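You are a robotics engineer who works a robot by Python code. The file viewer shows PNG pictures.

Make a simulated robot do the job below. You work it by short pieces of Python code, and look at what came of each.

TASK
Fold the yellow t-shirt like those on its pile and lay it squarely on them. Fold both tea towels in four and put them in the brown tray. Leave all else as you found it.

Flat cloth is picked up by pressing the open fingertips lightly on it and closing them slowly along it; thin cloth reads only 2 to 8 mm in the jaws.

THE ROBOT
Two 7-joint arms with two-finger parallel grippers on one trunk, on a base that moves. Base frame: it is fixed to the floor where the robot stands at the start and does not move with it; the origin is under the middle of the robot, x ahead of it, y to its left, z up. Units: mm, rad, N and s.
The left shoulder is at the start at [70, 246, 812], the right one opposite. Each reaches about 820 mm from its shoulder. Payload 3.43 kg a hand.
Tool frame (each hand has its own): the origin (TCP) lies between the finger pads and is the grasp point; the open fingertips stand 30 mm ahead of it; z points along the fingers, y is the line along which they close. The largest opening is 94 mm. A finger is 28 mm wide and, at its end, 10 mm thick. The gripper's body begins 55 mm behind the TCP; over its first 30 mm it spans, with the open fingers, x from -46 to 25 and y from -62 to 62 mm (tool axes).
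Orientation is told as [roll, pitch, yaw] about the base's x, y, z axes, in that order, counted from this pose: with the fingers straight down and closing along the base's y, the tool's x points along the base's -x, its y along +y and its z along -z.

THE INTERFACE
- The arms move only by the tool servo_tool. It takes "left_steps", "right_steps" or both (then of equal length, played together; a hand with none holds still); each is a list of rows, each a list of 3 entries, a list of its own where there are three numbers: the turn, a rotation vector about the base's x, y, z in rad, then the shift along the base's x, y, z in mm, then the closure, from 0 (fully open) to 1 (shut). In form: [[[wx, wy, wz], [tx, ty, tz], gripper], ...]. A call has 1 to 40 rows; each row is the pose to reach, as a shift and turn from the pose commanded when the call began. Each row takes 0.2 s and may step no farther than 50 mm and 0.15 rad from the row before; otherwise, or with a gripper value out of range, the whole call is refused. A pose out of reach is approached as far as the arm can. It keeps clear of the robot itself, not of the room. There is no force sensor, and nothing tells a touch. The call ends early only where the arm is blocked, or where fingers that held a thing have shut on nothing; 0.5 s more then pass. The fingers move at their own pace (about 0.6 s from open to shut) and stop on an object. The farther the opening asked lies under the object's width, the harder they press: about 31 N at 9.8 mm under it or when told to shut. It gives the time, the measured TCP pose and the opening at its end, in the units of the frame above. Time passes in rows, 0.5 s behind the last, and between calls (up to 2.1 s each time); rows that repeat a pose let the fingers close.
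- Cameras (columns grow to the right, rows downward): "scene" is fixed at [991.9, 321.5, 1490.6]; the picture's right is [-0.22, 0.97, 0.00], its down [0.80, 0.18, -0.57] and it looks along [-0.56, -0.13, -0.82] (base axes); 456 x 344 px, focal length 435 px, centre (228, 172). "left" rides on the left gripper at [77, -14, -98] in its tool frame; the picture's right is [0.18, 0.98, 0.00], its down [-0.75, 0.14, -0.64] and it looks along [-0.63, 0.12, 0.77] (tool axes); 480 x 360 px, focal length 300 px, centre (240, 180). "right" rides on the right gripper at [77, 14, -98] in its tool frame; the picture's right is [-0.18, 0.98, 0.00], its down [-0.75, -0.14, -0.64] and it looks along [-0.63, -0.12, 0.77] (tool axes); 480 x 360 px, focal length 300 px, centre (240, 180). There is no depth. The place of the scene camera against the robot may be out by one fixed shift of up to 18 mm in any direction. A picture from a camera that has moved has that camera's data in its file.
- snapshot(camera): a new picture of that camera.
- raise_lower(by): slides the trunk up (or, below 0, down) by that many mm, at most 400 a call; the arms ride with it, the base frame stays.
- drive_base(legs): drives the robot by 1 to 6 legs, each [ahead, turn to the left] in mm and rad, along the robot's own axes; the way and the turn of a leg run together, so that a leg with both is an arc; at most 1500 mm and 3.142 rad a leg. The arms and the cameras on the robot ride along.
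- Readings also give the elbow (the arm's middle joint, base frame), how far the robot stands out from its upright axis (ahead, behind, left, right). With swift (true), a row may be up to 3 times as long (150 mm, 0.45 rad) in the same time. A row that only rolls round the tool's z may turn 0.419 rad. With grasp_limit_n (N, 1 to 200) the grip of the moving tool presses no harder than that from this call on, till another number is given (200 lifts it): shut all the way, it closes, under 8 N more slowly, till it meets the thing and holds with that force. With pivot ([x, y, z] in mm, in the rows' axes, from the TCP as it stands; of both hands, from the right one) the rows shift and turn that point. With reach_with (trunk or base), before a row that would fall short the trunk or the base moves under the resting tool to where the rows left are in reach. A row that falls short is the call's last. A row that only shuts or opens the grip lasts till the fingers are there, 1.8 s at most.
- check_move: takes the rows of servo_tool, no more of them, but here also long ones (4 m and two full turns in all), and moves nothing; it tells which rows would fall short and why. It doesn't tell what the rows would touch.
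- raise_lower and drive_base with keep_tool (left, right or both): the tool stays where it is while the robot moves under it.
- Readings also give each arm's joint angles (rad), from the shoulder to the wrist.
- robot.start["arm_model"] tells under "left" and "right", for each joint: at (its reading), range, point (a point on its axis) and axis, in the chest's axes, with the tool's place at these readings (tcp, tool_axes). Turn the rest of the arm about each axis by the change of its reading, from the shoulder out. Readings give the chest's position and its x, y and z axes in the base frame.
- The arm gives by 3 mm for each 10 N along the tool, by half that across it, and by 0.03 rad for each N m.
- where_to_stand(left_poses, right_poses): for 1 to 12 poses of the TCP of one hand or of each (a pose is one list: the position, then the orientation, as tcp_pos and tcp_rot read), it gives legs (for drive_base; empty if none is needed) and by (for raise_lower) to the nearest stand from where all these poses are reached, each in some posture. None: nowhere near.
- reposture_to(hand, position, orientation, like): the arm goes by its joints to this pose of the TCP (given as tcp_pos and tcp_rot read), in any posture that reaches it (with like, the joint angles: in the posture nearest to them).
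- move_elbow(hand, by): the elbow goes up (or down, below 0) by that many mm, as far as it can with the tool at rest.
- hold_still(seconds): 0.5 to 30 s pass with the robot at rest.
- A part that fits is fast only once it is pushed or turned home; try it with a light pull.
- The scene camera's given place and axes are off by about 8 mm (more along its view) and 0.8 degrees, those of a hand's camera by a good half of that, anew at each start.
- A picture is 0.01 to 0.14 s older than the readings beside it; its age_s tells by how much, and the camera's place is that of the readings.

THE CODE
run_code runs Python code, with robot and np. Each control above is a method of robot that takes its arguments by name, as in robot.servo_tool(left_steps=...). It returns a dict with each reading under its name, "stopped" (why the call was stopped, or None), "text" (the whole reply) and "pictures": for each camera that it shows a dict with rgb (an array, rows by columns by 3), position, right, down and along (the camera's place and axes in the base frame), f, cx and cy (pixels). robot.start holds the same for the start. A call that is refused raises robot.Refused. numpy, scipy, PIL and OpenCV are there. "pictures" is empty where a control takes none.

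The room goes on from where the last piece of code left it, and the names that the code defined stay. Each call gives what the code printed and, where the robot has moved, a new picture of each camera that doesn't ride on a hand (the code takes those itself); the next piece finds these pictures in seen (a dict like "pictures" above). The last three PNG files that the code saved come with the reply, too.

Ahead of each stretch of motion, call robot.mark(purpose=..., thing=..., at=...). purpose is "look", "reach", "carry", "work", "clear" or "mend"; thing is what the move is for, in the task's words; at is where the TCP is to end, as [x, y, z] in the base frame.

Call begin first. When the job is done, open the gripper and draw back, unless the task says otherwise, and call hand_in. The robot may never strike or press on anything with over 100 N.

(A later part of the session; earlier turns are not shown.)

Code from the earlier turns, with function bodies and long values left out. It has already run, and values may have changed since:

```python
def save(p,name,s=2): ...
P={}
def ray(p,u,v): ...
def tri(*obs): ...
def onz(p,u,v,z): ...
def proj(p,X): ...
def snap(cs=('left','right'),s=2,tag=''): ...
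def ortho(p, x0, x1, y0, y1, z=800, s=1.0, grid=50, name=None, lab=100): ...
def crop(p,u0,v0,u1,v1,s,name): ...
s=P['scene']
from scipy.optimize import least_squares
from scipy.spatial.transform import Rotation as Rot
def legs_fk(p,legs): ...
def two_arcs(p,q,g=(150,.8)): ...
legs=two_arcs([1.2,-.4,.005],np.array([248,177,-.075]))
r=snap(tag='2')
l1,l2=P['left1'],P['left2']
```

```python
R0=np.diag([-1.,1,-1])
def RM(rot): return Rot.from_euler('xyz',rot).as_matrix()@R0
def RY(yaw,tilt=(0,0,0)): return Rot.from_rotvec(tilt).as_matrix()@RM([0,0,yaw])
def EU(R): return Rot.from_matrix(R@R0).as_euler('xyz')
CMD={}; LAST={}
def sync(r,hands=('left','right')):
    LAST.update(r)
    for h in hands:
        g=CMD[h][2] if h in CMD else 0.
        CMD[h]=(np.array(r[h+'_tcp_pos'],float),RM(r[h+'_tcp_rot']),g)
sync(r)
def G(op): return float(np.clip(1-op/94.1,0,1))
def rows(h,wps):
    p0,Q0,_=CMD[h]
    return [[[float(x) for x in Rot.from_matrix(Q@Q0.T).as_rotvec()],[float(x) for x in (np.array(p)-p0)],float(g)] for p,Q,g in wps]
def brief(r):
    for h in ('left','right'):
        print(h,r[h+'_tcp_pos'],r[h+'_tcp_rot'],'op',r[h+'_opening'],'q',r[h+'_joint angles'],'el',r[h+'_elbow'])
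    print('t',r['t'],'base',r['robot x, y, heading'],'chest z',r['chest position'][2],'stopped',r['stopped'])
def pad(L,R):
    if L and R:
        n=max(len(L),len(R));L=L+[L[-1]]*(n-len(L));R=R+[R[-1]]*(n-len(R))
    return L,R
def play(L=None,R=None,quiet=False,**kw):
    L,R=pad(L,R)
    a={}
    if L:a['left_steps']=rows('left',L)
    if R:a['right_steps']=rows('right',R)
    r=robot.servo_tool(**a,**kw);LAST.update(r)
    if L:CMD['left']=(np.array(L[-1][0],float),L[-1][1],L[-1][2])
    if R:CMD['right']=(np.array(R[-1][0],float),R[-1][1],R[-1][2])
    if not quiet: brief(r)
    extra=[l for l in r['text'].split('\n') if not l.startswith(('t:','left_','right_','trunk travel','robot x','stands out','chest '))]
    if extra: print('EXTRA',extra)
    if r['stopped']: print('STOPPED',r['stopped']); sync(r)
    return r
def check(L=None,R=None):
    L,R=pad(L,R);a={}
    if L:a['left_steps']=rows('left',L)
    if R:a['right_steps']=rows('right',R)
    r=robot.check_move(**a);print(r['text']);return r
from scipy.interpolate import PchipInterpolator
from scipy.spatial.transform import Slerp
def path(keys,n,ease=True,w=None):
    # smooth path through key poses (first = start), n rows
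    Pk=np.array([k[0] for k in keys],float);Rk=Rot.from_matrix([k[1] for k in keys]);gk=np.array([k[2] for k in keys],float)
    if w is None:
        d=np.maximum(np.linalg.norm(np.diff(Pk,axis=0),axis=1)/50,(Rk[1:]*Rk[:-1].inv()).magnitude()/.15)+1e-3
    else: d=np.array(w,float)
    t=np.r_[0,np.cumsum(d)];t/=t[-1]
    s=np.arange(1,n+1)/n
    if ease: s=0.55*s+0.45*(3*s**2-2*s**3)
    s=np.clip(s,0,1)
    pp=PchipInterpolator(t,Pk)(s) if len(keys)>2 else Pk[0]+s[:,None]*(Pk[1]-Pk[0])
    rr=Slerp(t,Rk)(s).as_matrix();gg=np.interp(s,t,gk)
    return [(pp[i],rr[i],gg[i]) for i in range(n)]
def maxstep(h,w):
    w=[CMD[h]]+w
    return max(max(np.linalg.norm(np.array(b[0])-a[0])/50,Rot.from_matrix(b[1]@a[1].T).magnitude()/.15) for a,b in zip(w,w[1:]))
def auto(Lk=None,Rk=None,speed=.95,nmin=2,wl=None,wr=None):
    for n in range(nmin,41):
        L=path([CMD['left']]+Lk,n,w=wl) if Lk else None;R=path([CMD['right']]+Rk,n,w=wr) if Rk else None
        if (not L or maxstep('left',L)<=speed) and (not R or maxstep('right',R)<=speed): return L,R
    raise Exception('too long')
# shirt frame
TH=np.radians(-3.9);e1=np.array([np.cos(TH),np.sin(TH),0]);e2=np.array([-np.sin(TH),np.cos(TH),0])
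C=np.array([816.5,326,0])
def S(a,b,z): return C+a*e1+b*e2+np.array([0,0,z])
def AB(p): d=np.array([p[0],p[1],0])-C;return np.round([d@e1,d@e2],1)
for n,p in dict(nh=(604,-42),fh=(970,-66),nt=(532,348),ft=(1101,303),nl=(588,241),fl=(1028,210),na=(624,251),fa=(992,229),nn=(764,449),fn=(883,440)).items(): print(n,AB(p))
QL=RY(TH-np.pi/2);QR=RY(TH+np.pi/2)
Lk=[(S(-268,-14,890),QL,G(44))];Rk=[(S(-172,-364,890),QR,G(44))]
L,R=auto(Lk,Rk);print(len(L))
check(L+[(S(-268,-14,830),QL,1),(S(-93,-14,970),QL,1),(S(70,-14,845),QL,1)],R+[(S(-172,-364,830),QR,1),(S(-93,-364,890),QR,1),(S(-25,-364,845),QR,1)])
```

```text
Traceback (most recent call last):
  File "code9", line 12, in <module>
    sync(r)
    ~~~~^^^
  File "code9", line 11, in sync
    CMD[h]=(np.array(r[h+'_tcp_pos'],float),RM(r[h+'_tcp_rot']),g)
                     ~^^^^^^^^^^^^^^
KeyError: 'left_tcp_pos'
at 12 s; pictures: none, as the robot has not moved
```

```python
print(r.keys(), r['text'])
sync({'left_tcp_pos':[733.0,500.2,1373.6],'left_tcp_rot':[0,0,-0.038],'right_tcp_pos':[531.1,136.7,1262.8],'right_tcp_rot':[0,0,-0.038]})
def G(op): return float(np.clip(1-op/94.1,0,1))
def rows(h,wps):
    p0,Q0,_=CMD[h]
    return [[[float(x) for x in Rot.from_matrix(Q@Q0.T).as_rotvec()],[float(x) for x in (np.array(p)-p0)],float(g)] for p,Q,g in wps]
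def brief(r):
    for h in ('left','right'):
        print(h,r[h+'_tcp_pos'],r[h+'_tcp_rot'],'op',r[h+'_opening'],'q',r[h+'_joint angles'],'el',r[h+'_elbow'])
    print('t',r['t'],'base',r['robot x, y, heading'],'chest z',r['chest position'][2],'stopped',r['stopped'])
def pad(L,R):
    if L and R:
        n=max(len(L),len(R));L=L+[L[-1]]*(n-len(L));R=R+[R[-1]]*(n-len(R))
    return L,R
def play(L=None,R=None,quiet=False,**kw):
    L,R=pad(L,R)
    a={}
    if L:a['left_steps']=rows('left',L)
    if R:a['right_steps']=rows('right',R)
    r=robot.servo_tool(**a,**kw);LAST.update(r)
    if L:CMD['left']=(np.array(L[-1][0],float),L[-1][1],L[-1][2])
    if R:CMD['right']=(np.array(R[-1][0],float),R[-1][1],R[-1][2])
    if not quiet: brief(r)
    extra=[l for l in r['text'].split('\n') if not l.startswith(('t:','left_','right_','trunk travel','robot x','stands out','chest '))]
    if extra: print('EXTRA',extra)
    if r['stopped']: print('STOPPED',r['stopped']); sync(r)
    return r
def check(L=None,R=None):
    L,R=pad(L,R);a={}
    if L:a['left_steps']=rows('left',L)
    if R:a['right_steps']=rows('right',R)
    r=robot.check_move(**a);print(r['text']);return r
from scipy.interpolate import PchipInterpolator
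from scipy.spatial.transform import Slerp
def path(keys,n,ease=True,w=None):
    Pk=np.array([k[0] for k in keys],float);Rk=Rot.from_matrix([k[1] for k in keys]);gk=np.array([k[2] for k in keys],float)
    if w is None:
        d=np.maximum(np.linalg.norm(np.diff(Pk,axis=0),axis=1)/50,(Rk[1:]*Rk[:-1].inv()).magnitude()/.15)+1e-3
    else: d=np.array(w,float)
    t=np.r_[0,np.cumsum(d)];t/=t[-1]
    s=np.arange(1,n+1)/n
    if ease: s=0.55*s+0.45*(3*s**2-2*s**3)
    s=np.clip(s,0,1)
    pp=PchipInterpolator(t,Pk)(s) if len(keys)>2 else Pk[0]+s[:,None]*(Pk[1]-Pk[0])
    rr=Slerp(t,Rk)(s).as_matrix();gg=np.interp(s,t,gk)
    return [(pp[i],rr[i],gg[i]) for i in range(n)]
def maxstep(h,w):
    w=[CMD[h]]+w
    return max(max(np.linalg.norm(np.array(b[0])-a[0])/50,Rot.from_matrix(b[1]@a[1].T).magnitude()/.15) for a,b in zip(w,w[1:]))
def auto(Lk=None,Rk=None,speed=.95,nmin=2,wl=None,wr=None):
    for n in range(nmin,41):
        L=path([CMD['left']]+Lk,n,w=wl) if Lk else None;R=path([CMD['right']]+Rk,n,w=wr) if Rk else None
        if (not L or maxstep('left',L)<=speed) and (not R or maxstep('right',R)<=speed): return L,R
    raise Exception('too long')
TH=np.radians(-3.9);e1=np.array([np.cos(TH),np.sin(TH),0]);e2=np.array([-np.sin(TH),np.cos(TH),0])
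C=np.array([816.5,326,0])
def S(a,b,z): return C+a*e1+b*e2+np.array([0,0,z])
def AB(p): d=np.array([p[0],p[1],0])-C;return np.round([d@e1,d@e2],1)
for n,p in dict(nh=(604,-42),fh=(970,-66),nt=(532,348),ft=(1101,303),nl=(588,241),fl=(1028,210),na=(624,251),fa=(992,229),nn=(764,449),fn=(883,440)).items(): print(n,AB(p))
QL=RY(TH-np.pi/2);QR=RY(TH+np.pi/2)
Lk=[(S(-268,-14,890),QL,G(44))];Rk=[(S(-172,-364,890),QR,G(44))]
L,R=auto(Lk,Rk);print(len(L))
_=check(L+[(S(-268,-14,830),QL,1),(S(-93,-14,970),QL,1),(S(70,-14,845),QL,1)],R+[(S(-172,-364,830),QR,1),(S(-93,-364,890),QR,1),(S(-25,-364,845),QR,1)])
```

```text
dict_keys(['stopped', 'text', 'taken', 'pictures']) taken
nh [-187.  -381.6]
fh [ 179.8 -380.7]
nt [-285.3    2.6]
ft [285.4  -3.6]
nl [-222.2 -100.3]
fl [ 218.9 -101.3]
na [-187.   -87.9]
fa [181.7 -84.8]
nn [-60.7 119.1]
fn [ 58.6 118.3]
14
left hand would fall short: row 4, 5, 6, 7, 8, 9, 10, 11, 12, 13, 14, 15, 16, 17 (row 4: the arm would meet the robot's body; short by 33.0 mm and 0.105 rad; another posture of the arm reaches the last pose; with reach_with the robot looks for a place from which the rows are in reach)
right hand would fall short: row 7, 8, 9, 10, 11, 12, 13, 14, 15, 16, 17 (row 7: joint 7 at its end (1 is at the shoulder); short by 12.0 mm and 0.07 rad; another posture of the arm reaches the last pose; with reach_with the robot looks for a place from which the rows are in reach)
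at 12 s; pictures: scene
```

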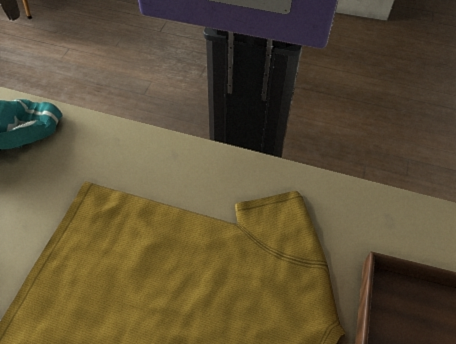

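```python
AM=robot.start['arm_model']
def rotm(ax,a):
    ax=np.array(ax)/np.linalg.norm(ax);K=np.array([[0,-ax[2],ax[1]],[ax[2],0,-ax[0]],[-ax[1],ax[0],0]])
    return np.eye(3)+np.sin(a)*K+(1-np.cos(a))*K@K
def fk(h,q,full=False):
    m=AM[h];Rr=np.eye(3);t=np.zeros(3);pts=[];axs=[]
    for i in range(7):
        p=np.array(m['point'][i]);pts.append(Rr@p+t);axs.append(Rr@np.array(m['axis'][i]))
        Ri=rotm(m['axis'][i],q[i]-m['at'][i]);t=t+Rr@(p-Ri@p);Rr=Rr@Ri
    pos=Rr@np.array(m['tcp'])+t;Q=Rr@np.array(m['tool_axes']).T
    return (pos,Q,np.array(pts),np.array(axs)) if full else (pos,Q)
def tochest(p,Q,B):
    Rb=rotm([0,0,1],B[2]);return Rb.T@(np.array(p)-[B[0],B[1],B[3]]),Rb.T@Q
def ik(h,p,Q,q0,it=60):
    q=np.array(q0,float);rg=np.array(AM[h]['range'])
    for _ in range(it):
        pos,Rq,pts,axs=fk(h,q,True)
        e=np.r_[(p-pos)/300,Rot.from_matrix(Q@Rq.T).as_rotvec()]
        if np.linalg.norm(e)<1e-3: return q,True
        J=np.vstack([np.cross(axs,pos-pts).T/300,axs.T])
        dq=J.T@np.linalg.solve(J@J.T+1e-3*np.eye(6),e)
        dq*=min(1,.4/np.abs(dq).max());q=np.clip(q+dq,rg[:,0],rg[:,1])
    return q,False
def margin(h,q):
    rg=np.array(AM[h]['range']);return np.minimum(q-rg[:,0],rg[:,1]-q)
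def sols(h,p,Q,B,n=80,seed=0):
    pc,Qc=tochest(p,Q,B);rg=np.array(AM[h]['range']);rs=np.random.RandomState(seed);out=[]
    for _ in range(n):
        q,ok=ik(h,pc,Qc,rs.uniform(rg[:,0],rg[:,1]))
        if ok: out.append(q)
    return out
def track(h,q,wps,B):
    qs=[];
    for w in wps:
        pc,Qc=tochest(w[0],w[1],B);q,ok=ik(h,pc,Qc,q)
        if not ok: return None
        qs.append(q)
    return np.array(qs)
def dense(keys,step=.9):
    out=[]
    for a,b in zip(keys,keys[1:]):
        n=int(max(np.linalg.norm(np.array(b[0])-a[0])/50,Rot.from_matrix(b[1]@a[1].T).magnitude()/.15)/step)+1
        out+=path([a,b],n,ease=False)
    return out
def best(h,keys,B,qnow,n=60,top=8):
    res=[]
    D=dense(keys)
    for q in sols(h,keys[0][0],keys[0][1],B,n):
        qs=track(h,q,D,B)
        if qs is None: continue
        mg=np.min([margin(h,x) for x in qs],0);el=np.array([fk(h,x,True)[2][3] for x in qs])
        res.append((mg.min(),q,mg,el))
    res.sort(key=lambda x:-x[0])
    for m,q,mg,el in res[:top]:
        print(round(m,2),q.round(2),'dq',np.abs(q-qnow).max().round(2),'el0',el[0].round(),'elz min',el[:,2].min().round(),'mg',mg.round(1))
    return res
B=[241.2,179.7,-.0385,1162]
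ql=np.array(LAST.get('left_joint angles',[2.735,-0.185,-0.717,0.963,1.431,-2.524,0.531]));qr=np.array([2.534,0.48,1.527,1.854,1.782,2.114,-2.445])
print(fk('left',ql),fk('right',qr))
for sg in (-1,1):
  QL_=RY(TH+sg*np.pi/2)
  print('left',sg);best('left',[(S(-268,-14,890),QL_,0),(S(-268,-14,830),QL_,1),(S(-93,-14,970),QL_,1),(S(70,-14,845),QL_,1)],B,ql)
  print('right',sg);best('right',[(S(-172,-364,890),QL_,0),(S(-172,-364,830),QL_,1),(S(-93,-364,890),QL_,1),(S(-25,-364,845),QL_,1)],B,qr)
```

```text
(array([478.93822719, 339.09023593, 212.25888423]), array([[-9.99998459e-01, -1.73765323e-03,  7.50104148e-04],
       [-1.73685278e-03,  9.99998201e-01,  9.33312648e-04],
       [-7.51824449e-04,  9.32258081e-04, -9.99999428e-01]])) (array([291.08768112, -32.0246842 , 100.64467801]), array([[-9.99999620e-01, -1.22961766e-03,  2.17701773e-04],
       [-1.22995066e-03,  9.99998651e-01, -1.16457226e-03],
       [-2.16229405e-04, -1.16451882e-03, -9.99999623e-01]]))
left -1
0.06 [ 1.46  1.07  1.35  2.49 -1.34 -1.71  0.37] dq 2.77 el0 [234. 483. -38.] elz min -60.0 mg [1.3 0.7 1.  0.1 1.3 1.  2.5]
0.06 [ 0.35  0.84  2.4   2.49 -0.07  2.53  1.73] dq 5.05 el0 [ 143.  446. -199.] elz min -208.0 mg [1.3 0.6 0.2 0.1 2.7 0.2 1.2]
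0.06 [ 0.35  0.84  2.4   2.49 -0.07  2.53  1.73] dq 5.05 el0 [ 143.  446. -198.] elz min -208.0 mg [1.3 0.6 0.2 0.1 2.7 0.2 1.2]
0.06 [0.41 0.89 2.34 2.49 0.03 2.44 1.83] dq 4.96 el0 [ 153.  455. -185.] elz min -194.0 mg [1.4 0.6 0.2 0.1 2.7 0.3 1.1]
0.06 [0.64 0.99 2.14 2.49 0.29 2.21 2.06] dq 4.74 el0 [ 179.  474. -145.] elz min -154.0 mg [1.7 0.7 0.4 0.1 2.5 0.5 0.9]
0.06 [0.85 1.05 1.93 2.49 0.45 2.05 2.21] dq 4.58 el0 [ 198.  482. -113.] elz min -123.0 mg [1.7 0.7 0.6 0.1 2.3 0.6 0.8]
0.06 [ 1.86  0.98  0.97  2.49 -1.34 -1.45  0.32] dq 2.77 el0 [258. 467.  22.] elz min -27.0 mg [1.  0.7 1.4 0.1 1.3 1.3 2.4]
0.06 [1.42 1.07 1.39 2.49 0.74 1.73 2.45] dq 4.26 el0 [233. 484. -42.] elz min -54.0 mg [1.3 0.7 1.1 0.1 1.8 1.  0.5]
right -1
0.32 [ 2.49  0.22  0.27  2.22  2.16  0.53 -0.8 ] dq 1.65 el0 [ 284. -288.  193.] elz min 115.0 mg [0.6 0.5 2.2 0.3 0.7 2.  1.8]
0.32 [ 2.45  0.38  0.34  2.22  1.89  0.66 -0.67] dq 1.77 el0 [ 286. -330.  177.] elz min 103.0 mg [0.6 0.7 2.1 0.3 0.9 2.  1.9]
0.32 [ 2.35  0.58  0.46  2.22  1.61  0.87 -0.62] dq 1.83 el0 [ 283. -384.  142.] elz min 86.0 mg [0.7 0.8 2.  0.3 1.  1.9 2. ]
0.32 [ 1.94  0.95  0.92  2.23  1.14  1.38 -0.72] dq 1.73 el0 [ 260. -463.   38.] elz min 22.0 mg [1.1 1.1 1.6 0.3 1.5 1.5 2. ]
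0.32 [ 1.81  1.    1.05  2.22  1.06  1.47 -0.76] dq 1.69 el0 [ 254. -471.   17.] elz min 4.0 mg [1.2 1.1 1.5 0.3 1.6 1.4 1.9]
0.32 [ 1.75  1.01  1.12  2.22  1.02  1.52 -0.78] dq 1.67 el0 [ 251. -474.    6.] elz min -6.0 mg [1.2 1.1 1.4 0.3 1.7 1.4 1.9]
0.32 [ 1.68  1.03  1.19  2.22  0.98  1.56 -0.8 ] dq 1.65 el0 [ 248. -476.   -3.] elz min -15.0 mg [1.3 1.1 1.3 0.3 1.7 1.3 1.9]
0.32 [ 1.46  1.06  1.42  2.22  0.86  1.69 -0.87] dq 1.57 el0 [ 238. -481.  -34.] elz min -46.0 mg [1.5 1.1 1.1 0.3 1.9 1.2 1.9]
left 1
0.06 [ 0.34  0.84  2.41  2.49 -0.09  2.54 -1.43] dq 5.07 el0 [ 142.  445. -200.] elz min -210.0 mg [1.3 0.6 0.1 0.1 2.7 0.2 1.1]
0.06 [ 0.36  0.85  2.39  2.49 -0.06  2.52 -1.4 ] dq 5.04 el0 [ 144.  447. -197.] elz min -206.0 mg [1.3 0.6 0.2 0.1 2.7 0.2 1.1]
0.06 [ 0.36  0.85  2.39  2.49 -0.06  2.52 -1.4 ] dq 5.04 el0 [ 145.  447. -197.] elz min -206.0 mg [1.3 0.6 0.2 0.1 2.7 0.2 1.1]
0.06 [ 0.71  1.01  2.07  2.49  0.35  2.16 -1.03] dq 4.68 el0 [ 186.  477. -134.] elz min -143.0 mg [1.7 0.7 0.5 0.1 2.4 0.5 1.3]
0.06 [ 0.93  1.06  1.85  2.49  0.5   2.01 -0.89] dq 4.53 el0 [ 203.  483. -103.] elz min -113.0 mg [1.7 0.7 0.7 0.1 2.2 0.7 1.4]
0.06 [ 1.07  1.08  1.72  2.49  0.58  1.92 -0.83] dq 4.45 el0 [212. 485. -85.] elz min -97.0 mg [1.6 0.7 0.8 0.1 2.1 0.8 1.4]
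0.06 [ 1.29  1.08  1.52  2.49  0.68  1.81 -0.74] dq 4.33 el0 [225. 485. -59.] elz min -71.0 mg [1.4 0.7 1.  0.1 1.9 0.9 1.5]
0.06 [ 1.51  1.06  1.3   2.49  0.78  1.68 -0.65] dq 4.21 el0 [238. 482. -30.] elz min -45.0 mg [1.3 0.7 1.1 0.1 1.7 1.1 1.5]
right 1
0.32 [2.15 0.81 0.68 2.22 1.32 1.17 2.49] dq 4.94 el0 [ 272. -437.   85.] elz min 53.0 mg [0.9 1.  1.8 0.3 1.3 1.7 0.4]
0.32 [2.13 0.84 0.72 2.22 1.29 1.2  2.48] dq 4.93 el0 [ 271. -442.   78.] elz min 49.0 mg [0.9 1.  1.7 0.3 1.3 1.7 0.4]
0.32 [1.68 1.03 1.19 2.22 0.98 1.56 2.34] dq 4.79 el0 [ 248. -477.   -4.] elz min -16.0 mg [1.3 1.1 1.3 0.3 1.7 1.3 0.6]
0.32 [1.6  1.04 1.27 2.22 0.94 1.61 2.32] dq 4.76 el0 [ 244. -479.  -15.] elz min -27.0 mg [1.4 1.1 1.3 0.3 1.8 1.3 0.6]
0.32 [1.56 1.05 1.32 2.22 0.91 1.64 2.3 ] dq 4.75 el0 [ 242. -480.  -21.] elz min -33.0 mg [1.4 1.1 1.2 0.3 1.8 1.2 0.6]
0.32 [1.51 1.06 1.37 2.22 0.89 1.66 2.29] dq 4.73 el0 [ 240. -481.  -28.] elz min -39.0 mg [1.4 1.1 1.2 0.3 1.8 1.2 0.7]
0.32 [1.11 1.05 1.78 2.22 0.68 1.89 2.14] dq 4.59 el0 [ 222. -481.  -80.] elz min -91.0 mg [1.8 1.1 0.8 0.3 2.1 1.  0.8]
0.32 [ 1.82  0.99  1.04  2.23 -1.23 -1.47  0.09] dq 3.58 el0 [ 254. -471.   18.] elz min 2.0 mg [1.2 1.1 1.4 0.3 1.4 1.4 2.7]
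at 12 s; pictures: none, as the robot has not moved
```

```python
def repo(h,p,Q,like=None):
    a=dict(hand=h,position=[float(x) for x in p],orientation=[float(x) for x in EU(Q)])
    if like is not None:a['like']=[float(x) for x in like]
    r=robot.reposture_to(**a);sync(r,(h,));brief(r);return r
def mark(purpose,thing,at): robot.mark(purpose=purpose,thing=thing,at=[float(round(x)) for x in at])
mark('reach','yellow t-shirt (near hem corner)',S(-172,-364,830))
repo('right',S(-172,-364,905),QR,[1.6,1.04,1.25,2.22,-1.25,-1.6,0.1])
mark('reach','yellow t-shirt (near sleeve)',S(-268,-14,830))
repo('left',S(-250,-14,905),QL,[1.46,1.07,1.35,2.45,-1.34,-1.71,0.37])
r=snap(tag='3')
```

```text
left [733.1, 500.2, 1373.6] [0.0, 0.0, -0.037] op 94.1 q [2.735, -0.185, -0.717, 0.963, 1.431, -2.524, 0.529] el [454.0, 383.9, 1418.0]
right [620.3, -25.0, 905.0] [0.003, 0.002, 1.506] op 94.1 q [1.737, 1.03, 1.18, 2.236, -1.187, -1.583, 0.122] el [465.0, -310.0, 1179.0]
t 16.8 base [239.6, 181.1, -0.035] chest z 1162.0 stopped None
left [565.7, 329.1, 904.9] [-0.002, -0.003, -1.637] op 94.1 q [1.581, 1.047, 1.302, 2.447, -1.26, -1.676, 0.325] el [499.0, 653.0, 1157.0]
right [620.4, -25.1, 904.8] [0.004, 0.002, 1.508] op 94.1 q [1.724, 1.031, 1.189, 2.234, -1.192, -1.583, 0.12] el [465.0, -310.0, 1179.0]
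t 20.4 base [239.6, 181.1, -0.035] chest z 1163.3 stopped None
at 20 s; pictures: scene, left.png, right.png
```

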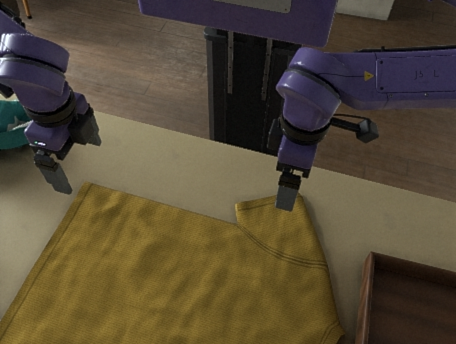

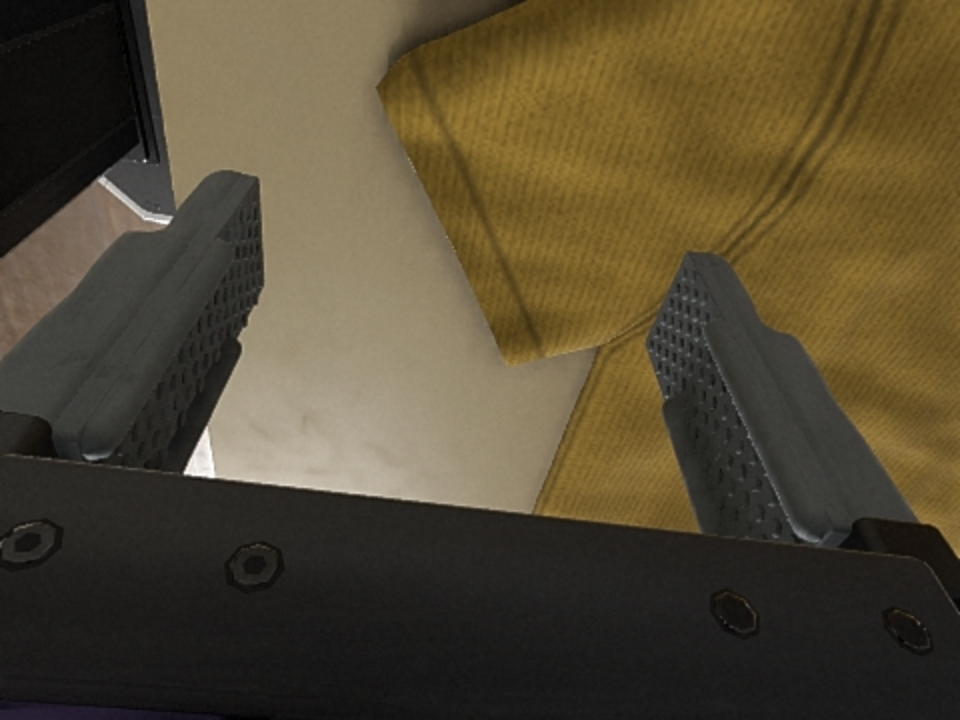

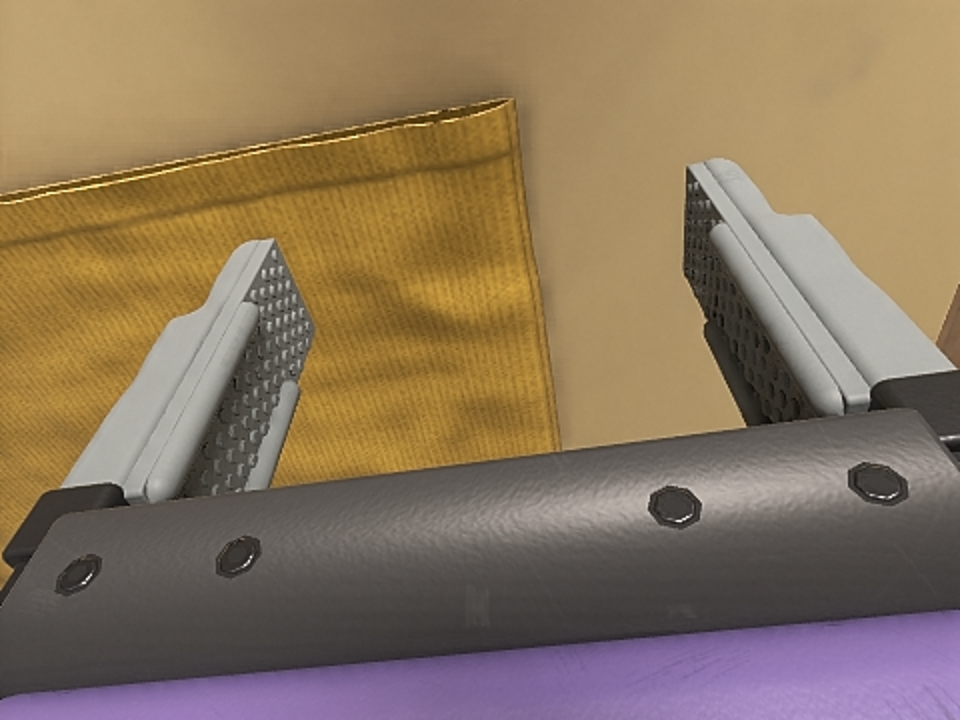

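```python
l3,r3=P['left3'],P['right3']
print('tip',tri((l3,377/2,89/2),(l1,478/2,30/2),(P['right1'],907/2,182/2)))
print('low',tri((l3,510/2,366/2),(l1,364/2,69/2),(P['right2'],617/2,28/2)))
print('hem',tri((r3,514/2,98/2),(P['right1'],525/2,303/2),(P['right2'],311/2,122/2)))
for n,p,u,v in [('tip',l3,377,89),('tip2',l3,400,57),('low',l3,510,366),('arm',l3,597,347),('hem',r3,514,98),('side',r3,561,450),('hem2',r3,0,195)]:
    x=onz(p,u/2,v/2,802);print(n,x.round(),AB(x))
for h,p in (('left',l3),('right',r3)):
    pos=np.array(LAST[h+'_tcp_pos']);Q=RM(LAST[h+'_tcp_rot'])
    print(h,[ (2*proj(p,pos+Q@np.array([x,y,30]))).round() for y in (-47,47) for x in (-14,14)])
ortho(l3,480,720,200,440,z=802,s=3,name='a.png',grid=20,lab=20)
ortho(r3,540,780,-120,120,z=802,s=3,name='b.png',grid=20,lab=20)
```

```text
tip (array([531.1, 347.5, 798.7]), [1.0, 2.4, 2.0])
low (array([588.3, 239.5, 803.6]), [1.7, 1.7, 3.1])
hem (array([603.8, -39.3, 795.4]), [1.0, 0.9, 1.4])
tip [531. 348. 802.] [-286.3    2.2]
tip2 [538. 358. 802.] [-280.1   12.9]
low [590. 238. 802.] [-219.8 -102.9]
arm [626. 253. 802.] [-185.5  -85.4]
hem [605. -42. 802.] [-186.4 -381.1]
side [617. 128. 802.] [-185.3 -211.3]
hem2 [787. -54. 802.] [  -3.2 -381.5]
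left [array([285., 290.]), array([283., 187.]), array([638., 344.]), array([679., 255.])]
right [array([319., 343.]), array([278., 253.]), array([673., 289.]), array([676., 185.])]
at 20 s; pictures: a.png, b.png
```

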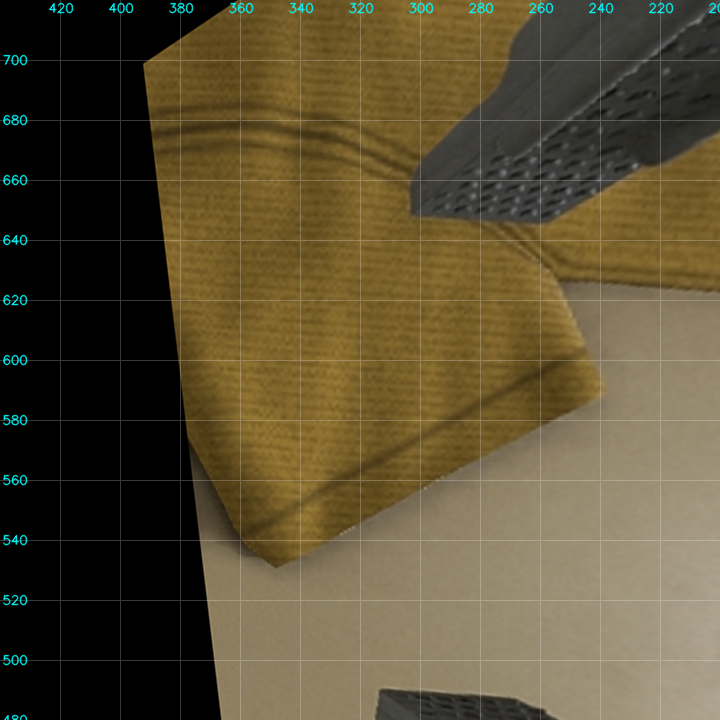

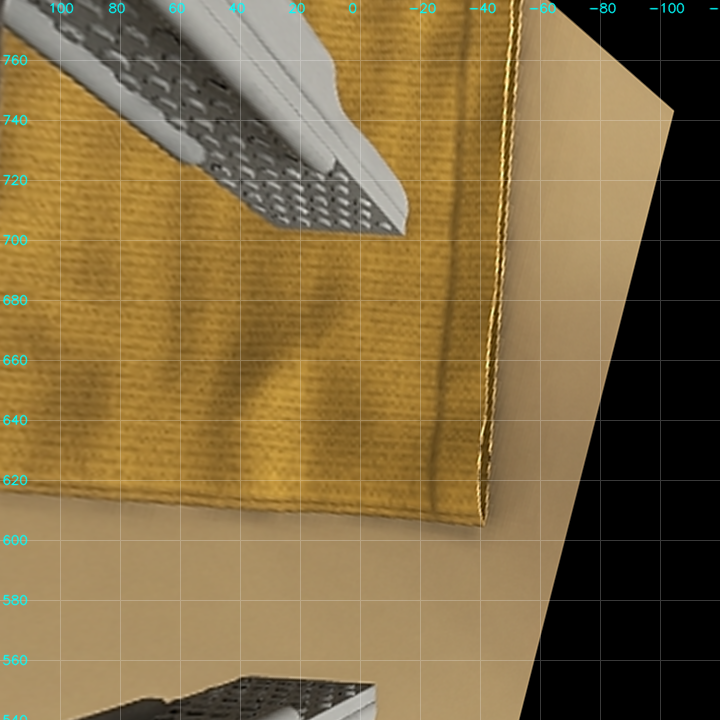

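```python
gL=(-272,-6);gR=(-172,-365)
mark('reach','yellow t-shirt (near sleeve and hem corner)',S(*gL,829))
L,R=auto([(S(*gL,850),QL,G(40)),(S(*gL,835),QL,G(40))],[(S(*gR,850),QR,G(40)),(S(*gR,835),QR,G(40))],speed=.45,wl=[3,2],wr=[3,2])
r=play(L,R)
r=play([(S(*gL,z),QL,G(40)) for z in (832,829)],[(S(*gR,z),QR,G(40)) for z in (832,829)])
r=snap(tag='4')
```

```text
left [544.7, 338.7, 835.2] [0.007, 0.0, -1.637] op 40.1 q [1.435, 1.052, 1.169, 2.435, -1.578, -1.541, 0.314] el [493.0, 655.0, 1128.0]
right [620.0, -26.7, 835.2] [-0.002, -0.002, 1.501] op 40.1 q [1.571, 0.99, 1.134, 2.161, -1.415, -1.433, 0.091] el [475.0, -303.0, 1150.0]
t 22.1 base [239.6, 181.1, -0.035] chest z 1162.4 stopped None
EXTRA ["left joints allow a turn about the tool's z of: [3.316, -2.618]", "right joints allow a turn about the tool's z of: [2.967, -2.967]"]
left [544.7, 338.6, 831.6] [0.012, 0.002, -1.637] op 40.1 q [1.405, 1.049, 1.185, 2.426, -1.593, -1.548, 0.316] el [493.0, 654.0, 1124.0]
right [620.0, -26.4, 832.7] [-0.01, 0.0, 1.499] op 40.1 q [1.564, 0.984, 1.131, 2.157, -1.433, -1.426, 0.096] el [476.0, -302.0, 1149.0]
t 23.1 base [239.6, 181.1, -0.035] chest z 1162.4 stopped None
EXTRA ["left joints allow a turn about the tool's z of: [3.316, -2.618]", "right joints allow a turn about the tool's z of: [2.967, -2.967]"]
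at 23 s; pictures: scene, left.png, right.png
```

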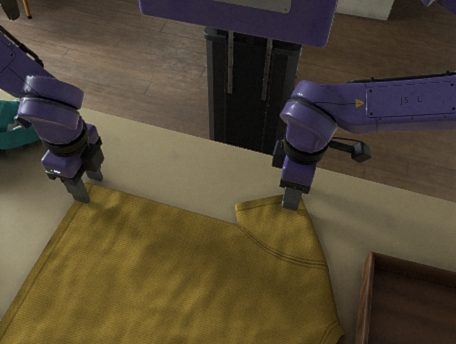

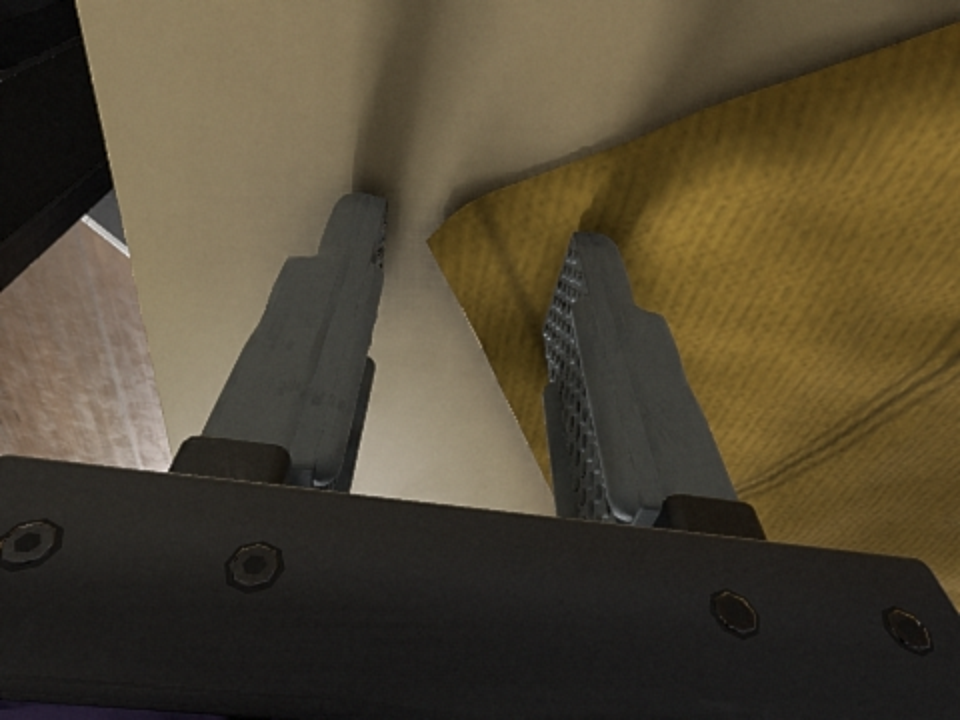

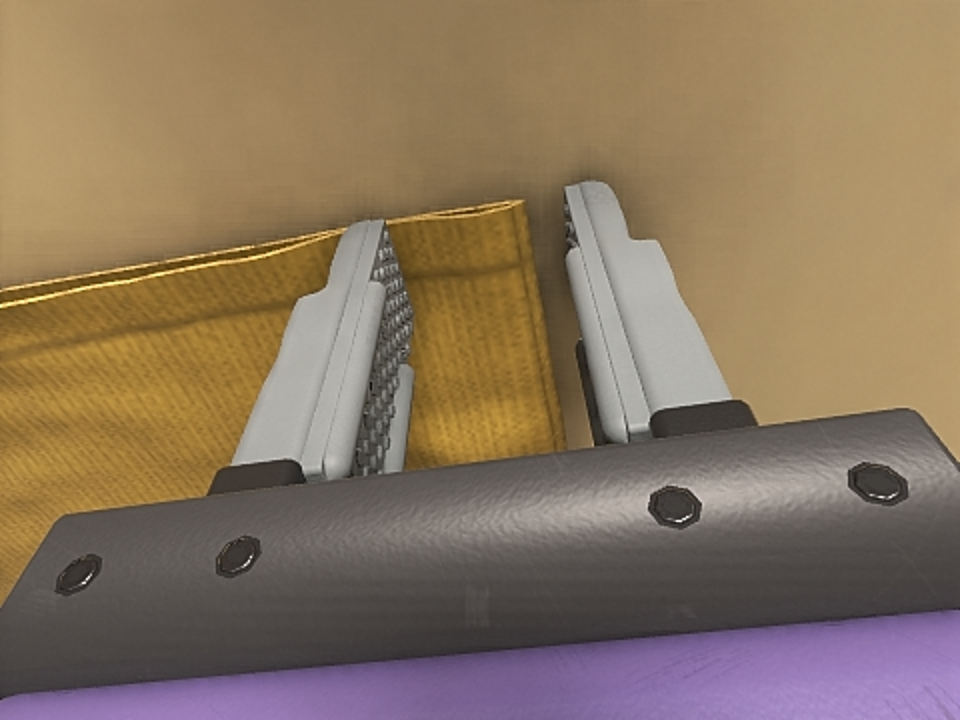

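```python
def play(L=None,R=None,quiet=False,**kw):
    L,R=pad(L,R)
    a={}
    if L:a['left_steps']=rows('left',L)
    if R:a['right_steps']=rows('right',R)
    r=robot.servo_tool(**a,**kw);LAST.update(r)
    if L:CMD['left']=(np.array(L[-1][0],float),L[-1][1],L[-1][2])
    if R:CMD['right']=(np.array(R[-1][0],float),R[-1][1],R[-1][2])
    if not quiet: brief(r)
    extra=[l for l in r['text'].split('\n') if not l.startswith(('t:','left_','right_','trunk travel','robot x','stands out','chest ','left joints allow','right joints allow'))]
    if extra: print('EXTRA',extra)
    if r['stopped']: print('STOPPED',r['stopped']); sync(r)
    return r
ops=[34,28,22,15,8,0,0]
mark('work','yellow t-shirt (pinch near side)',S(gL[0]+10,gL[1],830))
L=[(S(gL[0]+10*(40-o)/40,gL[1],830),QL,G(o)) for o in ops]
R=[(S(gR[0]+10*(40-o)/40,gR[1],830.5),QR,G(o)) for o in ops]
r=play(L,R)
r=snap(tag='5')
```

```text
left [553.8, 338.1, 832.0] [0.007, -0.002, -1.637] op 2.5 q [1.417, 1.042, 1.192, 2.398, -1.569, -1.536, 0.286] el [495.0, 653.0, 1125.0]
right [628.6, -27.2, 833.1] [-0.002, 0.0, 1.499] op 2.5 q [1.571, 0.969, 1.134, 2.122, -1.405, -1.424, 0.068] el [479.0, -300.0, 1150.0]
t 24.7 base [239.6, 181.1, -0.035] chest z 1162.2 stopped None
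at 25 s; pictures: scene, left.png, right.png
```

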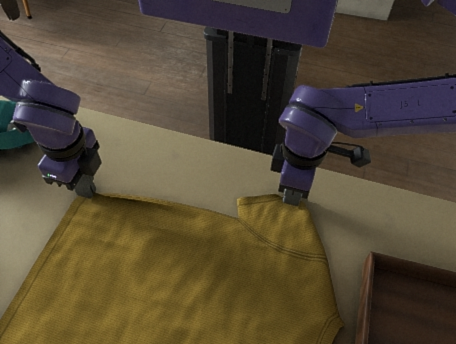

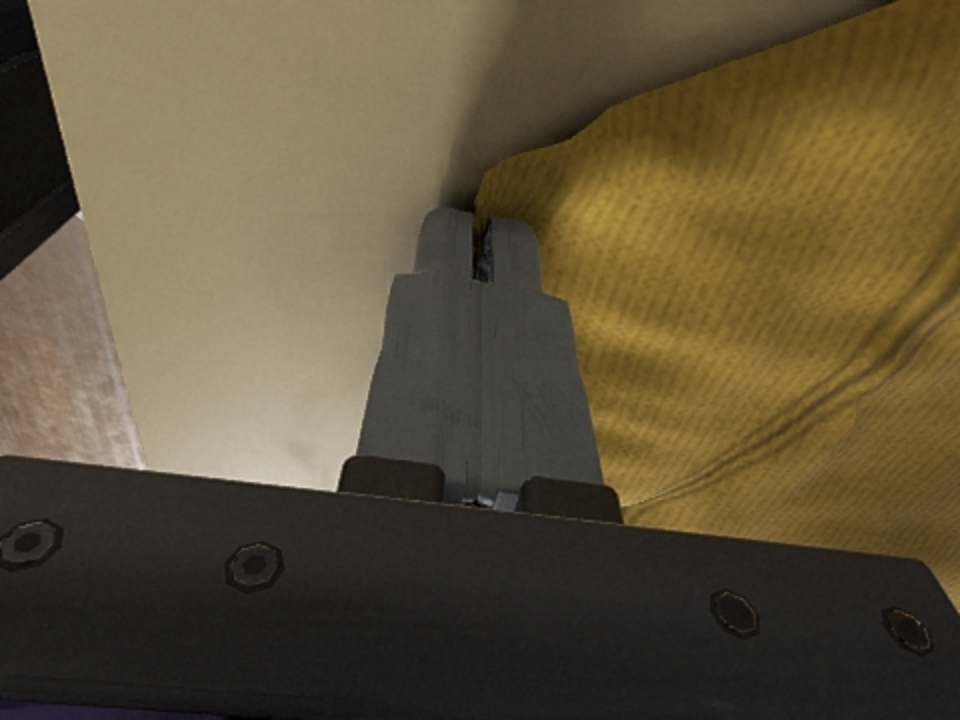

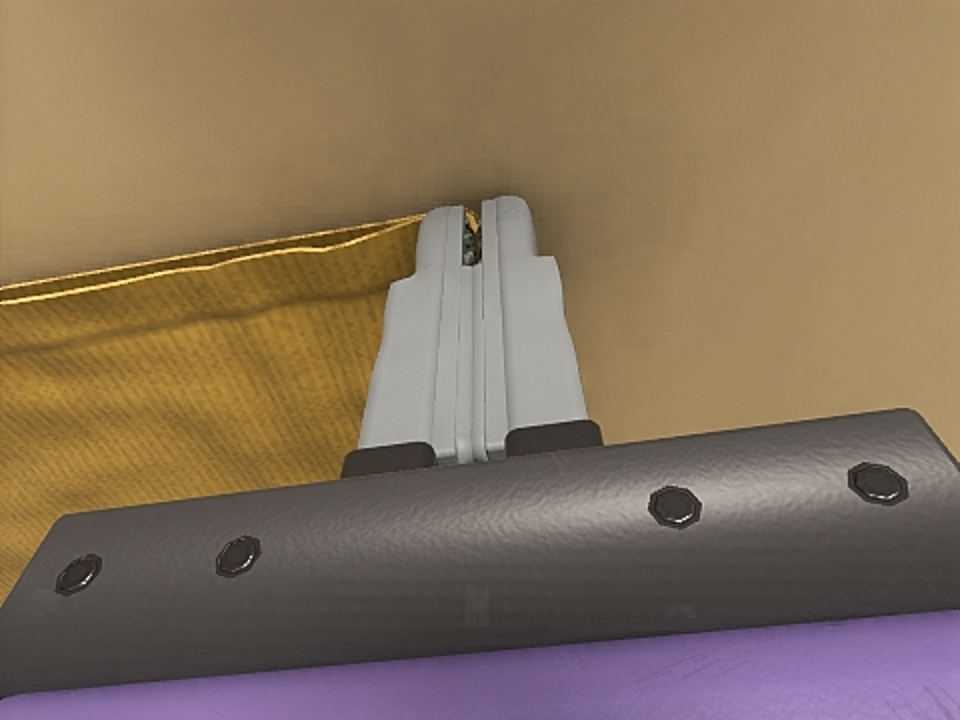

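```python
ZT=832.
def arc(a0,af,a1,b,Q,t,h,z1,b1=None):
    # t in 0..1 along a half ellipse from a0 to a1
    out=[]
    for s in t:
        a=(a0+a1)/2-(a1-a0)/2*np.cos(np.pi*s); z=ZT+h*np.sin(np.pi*s)**1.15+(z1-ZT)*s
        out.append((S(a,b if b1 is None else b+(b1-b)*s,z),Q,1.))
    return out
t=np.linspace(0,.5,9)[1:]
mark('work','yellow t-shirt (fold near side in)',S(50,-6,850))
L=arc(-262,-103,52,gL[1],QL,t,135,848);R=arc(-162,-103,-44,gR[1],QR,t,50,848)
r=play(L,R)
r=snap(tag='6')
```

```text
left [712.0, 327.4, 974.7] [0.005, 0.0, -1.637] op 2.5 q [1.705, 0.857, 1.426, 1.946, -0.942, -1.808, 0.045] el [538.0, 615.0, 1187.0]
right [688.7, -31.5, 890.1] [-0.002, 0.0, 1.501] op 2.5 q [1.667, 0.913, 1.225, 1.967, -1.169, -1.546, -0.033] el [493.0, -289.0, 1171.0]
t 27.5 base [239.6, 181.1, -0.035] chest z 1162.3 stopped None
at 28 s; pictures: scene, left.png, right.png
```

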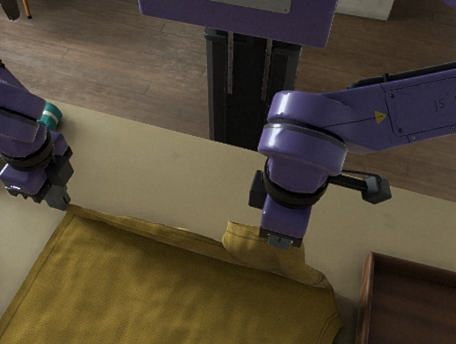

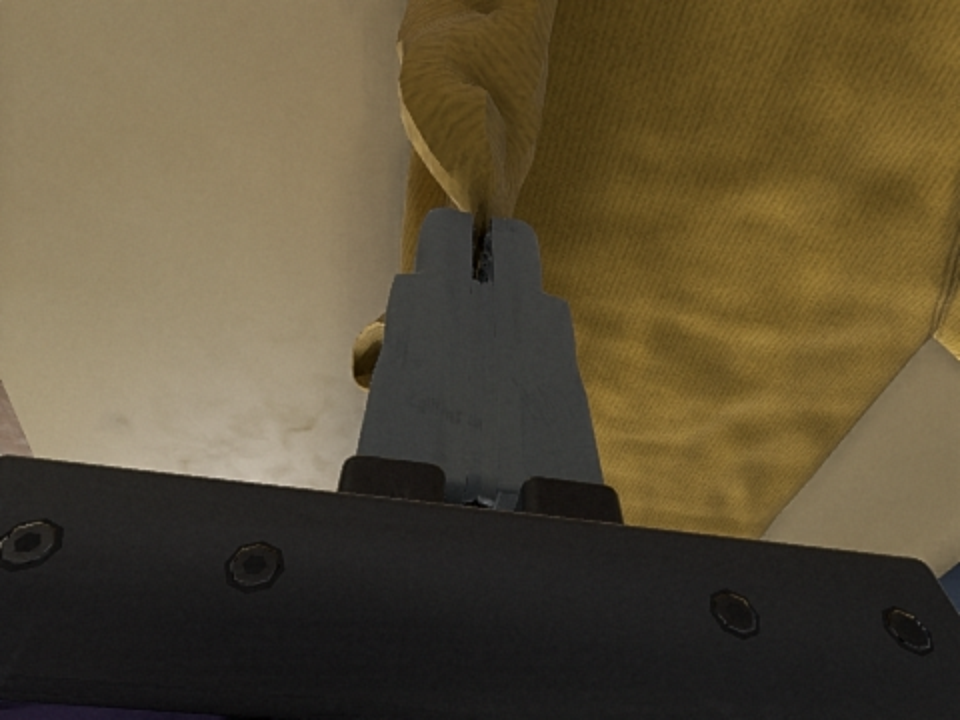

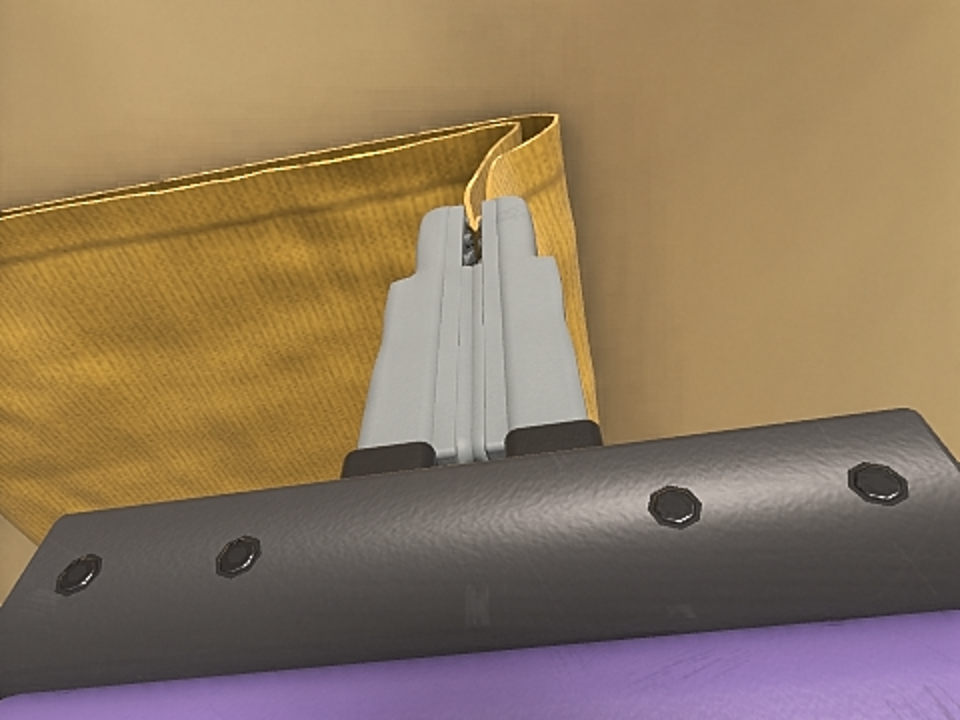

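```python
l6,r6=P['left6'],P['right6']
for n,p,u,v in [('far armpit',l6,937,335),('far side',l6,762,538),('fold',r6,557,114),('fold2',r6,600,415),('hem',r6,0,210),('far side',r6,35,545),('near',l6,402,250),('near',l6,405,20)]:
    x=onz(p,u/2,v/2,804);print(n,x.round(),AB(x))
def orthoS(p,a0,a1,b0,b1,z=804,s=2,name='a.png',grid=20,lab=40):
    Rm=np.array([e1,e2,[0,0,1]]);q=dict(p)
    q['position']=Rm@(p['position']-C)
    for k in('right','down','along'):q[k]=Rm@p[k]
    return ortho(q,a0,a1,b0,b1,z,s,grid,name,lab)
orthoS(seen['scene'],-300,120,-450,180,s=1.6,name='a.png')
orthoS(P['scene'],-300,120,-450,180,s=1.6,name='b.png');
```

```text
far armpit [985. 231. 804.] [175.1 -83.6]
far side [971.  28. 804.] [ 174.1 -287. ]
fold [662. -45. 804.] [-129.1 -380.7]
fold2 [666.  84. 804.] [-134.  -251.4]
hem [845. -61. 804.] [  54.7 -384.2]
far side [972. 106. 804.] [ 170.4 -208.5]
near [683. 250. 804.] [-128.1  -84.9]
near [680. 353. 804.] [-137.6   18. ]
at 28 s; pictures: a.png, b.png
```

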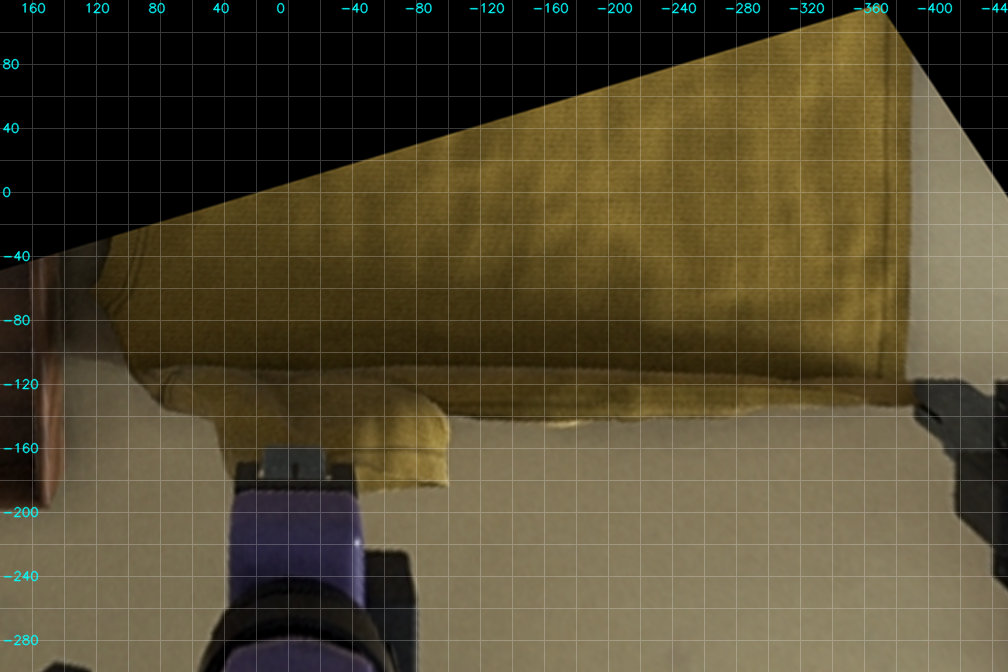

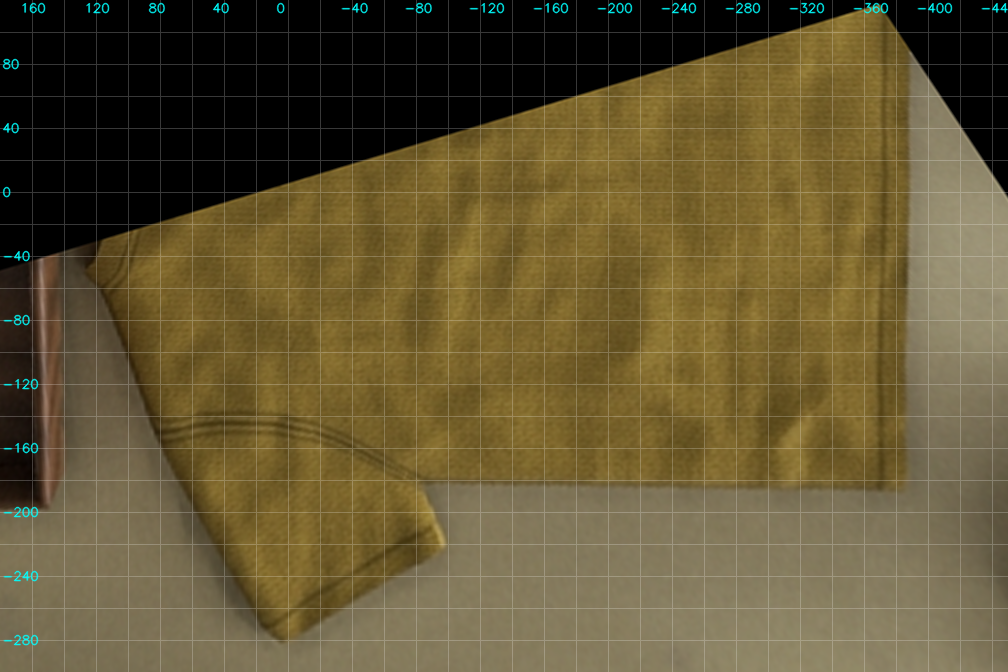

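```python
def arc2(h,a1,b1,z1,n,Q=None,pw=1.0):
    p,Q0,g=CMD[h];a0,b0=AB(p);z0=p[2];out=[]
    for s in np.linspace(0,1,n+1)[1:]:
        th=s*np.pi/2
        Qs=Q0 if Q is None else Slerp([0,1],Rot.from_matrix([Q0,Q]))(s).as_matrix()
        out.append((S(a0+(a1-a0)*np.sin(th)**pw,b0+(b1-b0)*s,z1+(z0-z1)*max(np.cos(th),0)**1.25),Qs,g))
    return out
mark('work','yellow t-shirt (fold near side in)',S(64,-6,848))
r=play(arc2('left',64,-6,848,8),arc2('right',-35,-365,846,8))
r=snap(tag='7')
orthoS(P['left7'],-200,220,-400,160,s=1.8,name='a.png');
```

```text
left [880.9, 315.4, 847.9] [0.002, 0.002, -1.637] op 2.5 q [1.4, 0.354, 1.477, 0.942, -1.133, -1.616, -0.518] el [600.0, 485.0, 1111.0]
right [757.0, -35.9, 845.4] [-0.002, 0.0, 1.501] op 2.5 q [1.541, 0.747, 1.257, 1.627, -1.19, -1.468, -0.223] el [526.1, -254.0, 1146.0]
t 29.8 base [239.6, 181.1, -0.035] chest z 1161.7 stopped None
at 30 s; pictures: scene, left.png, right.png, a.png
```

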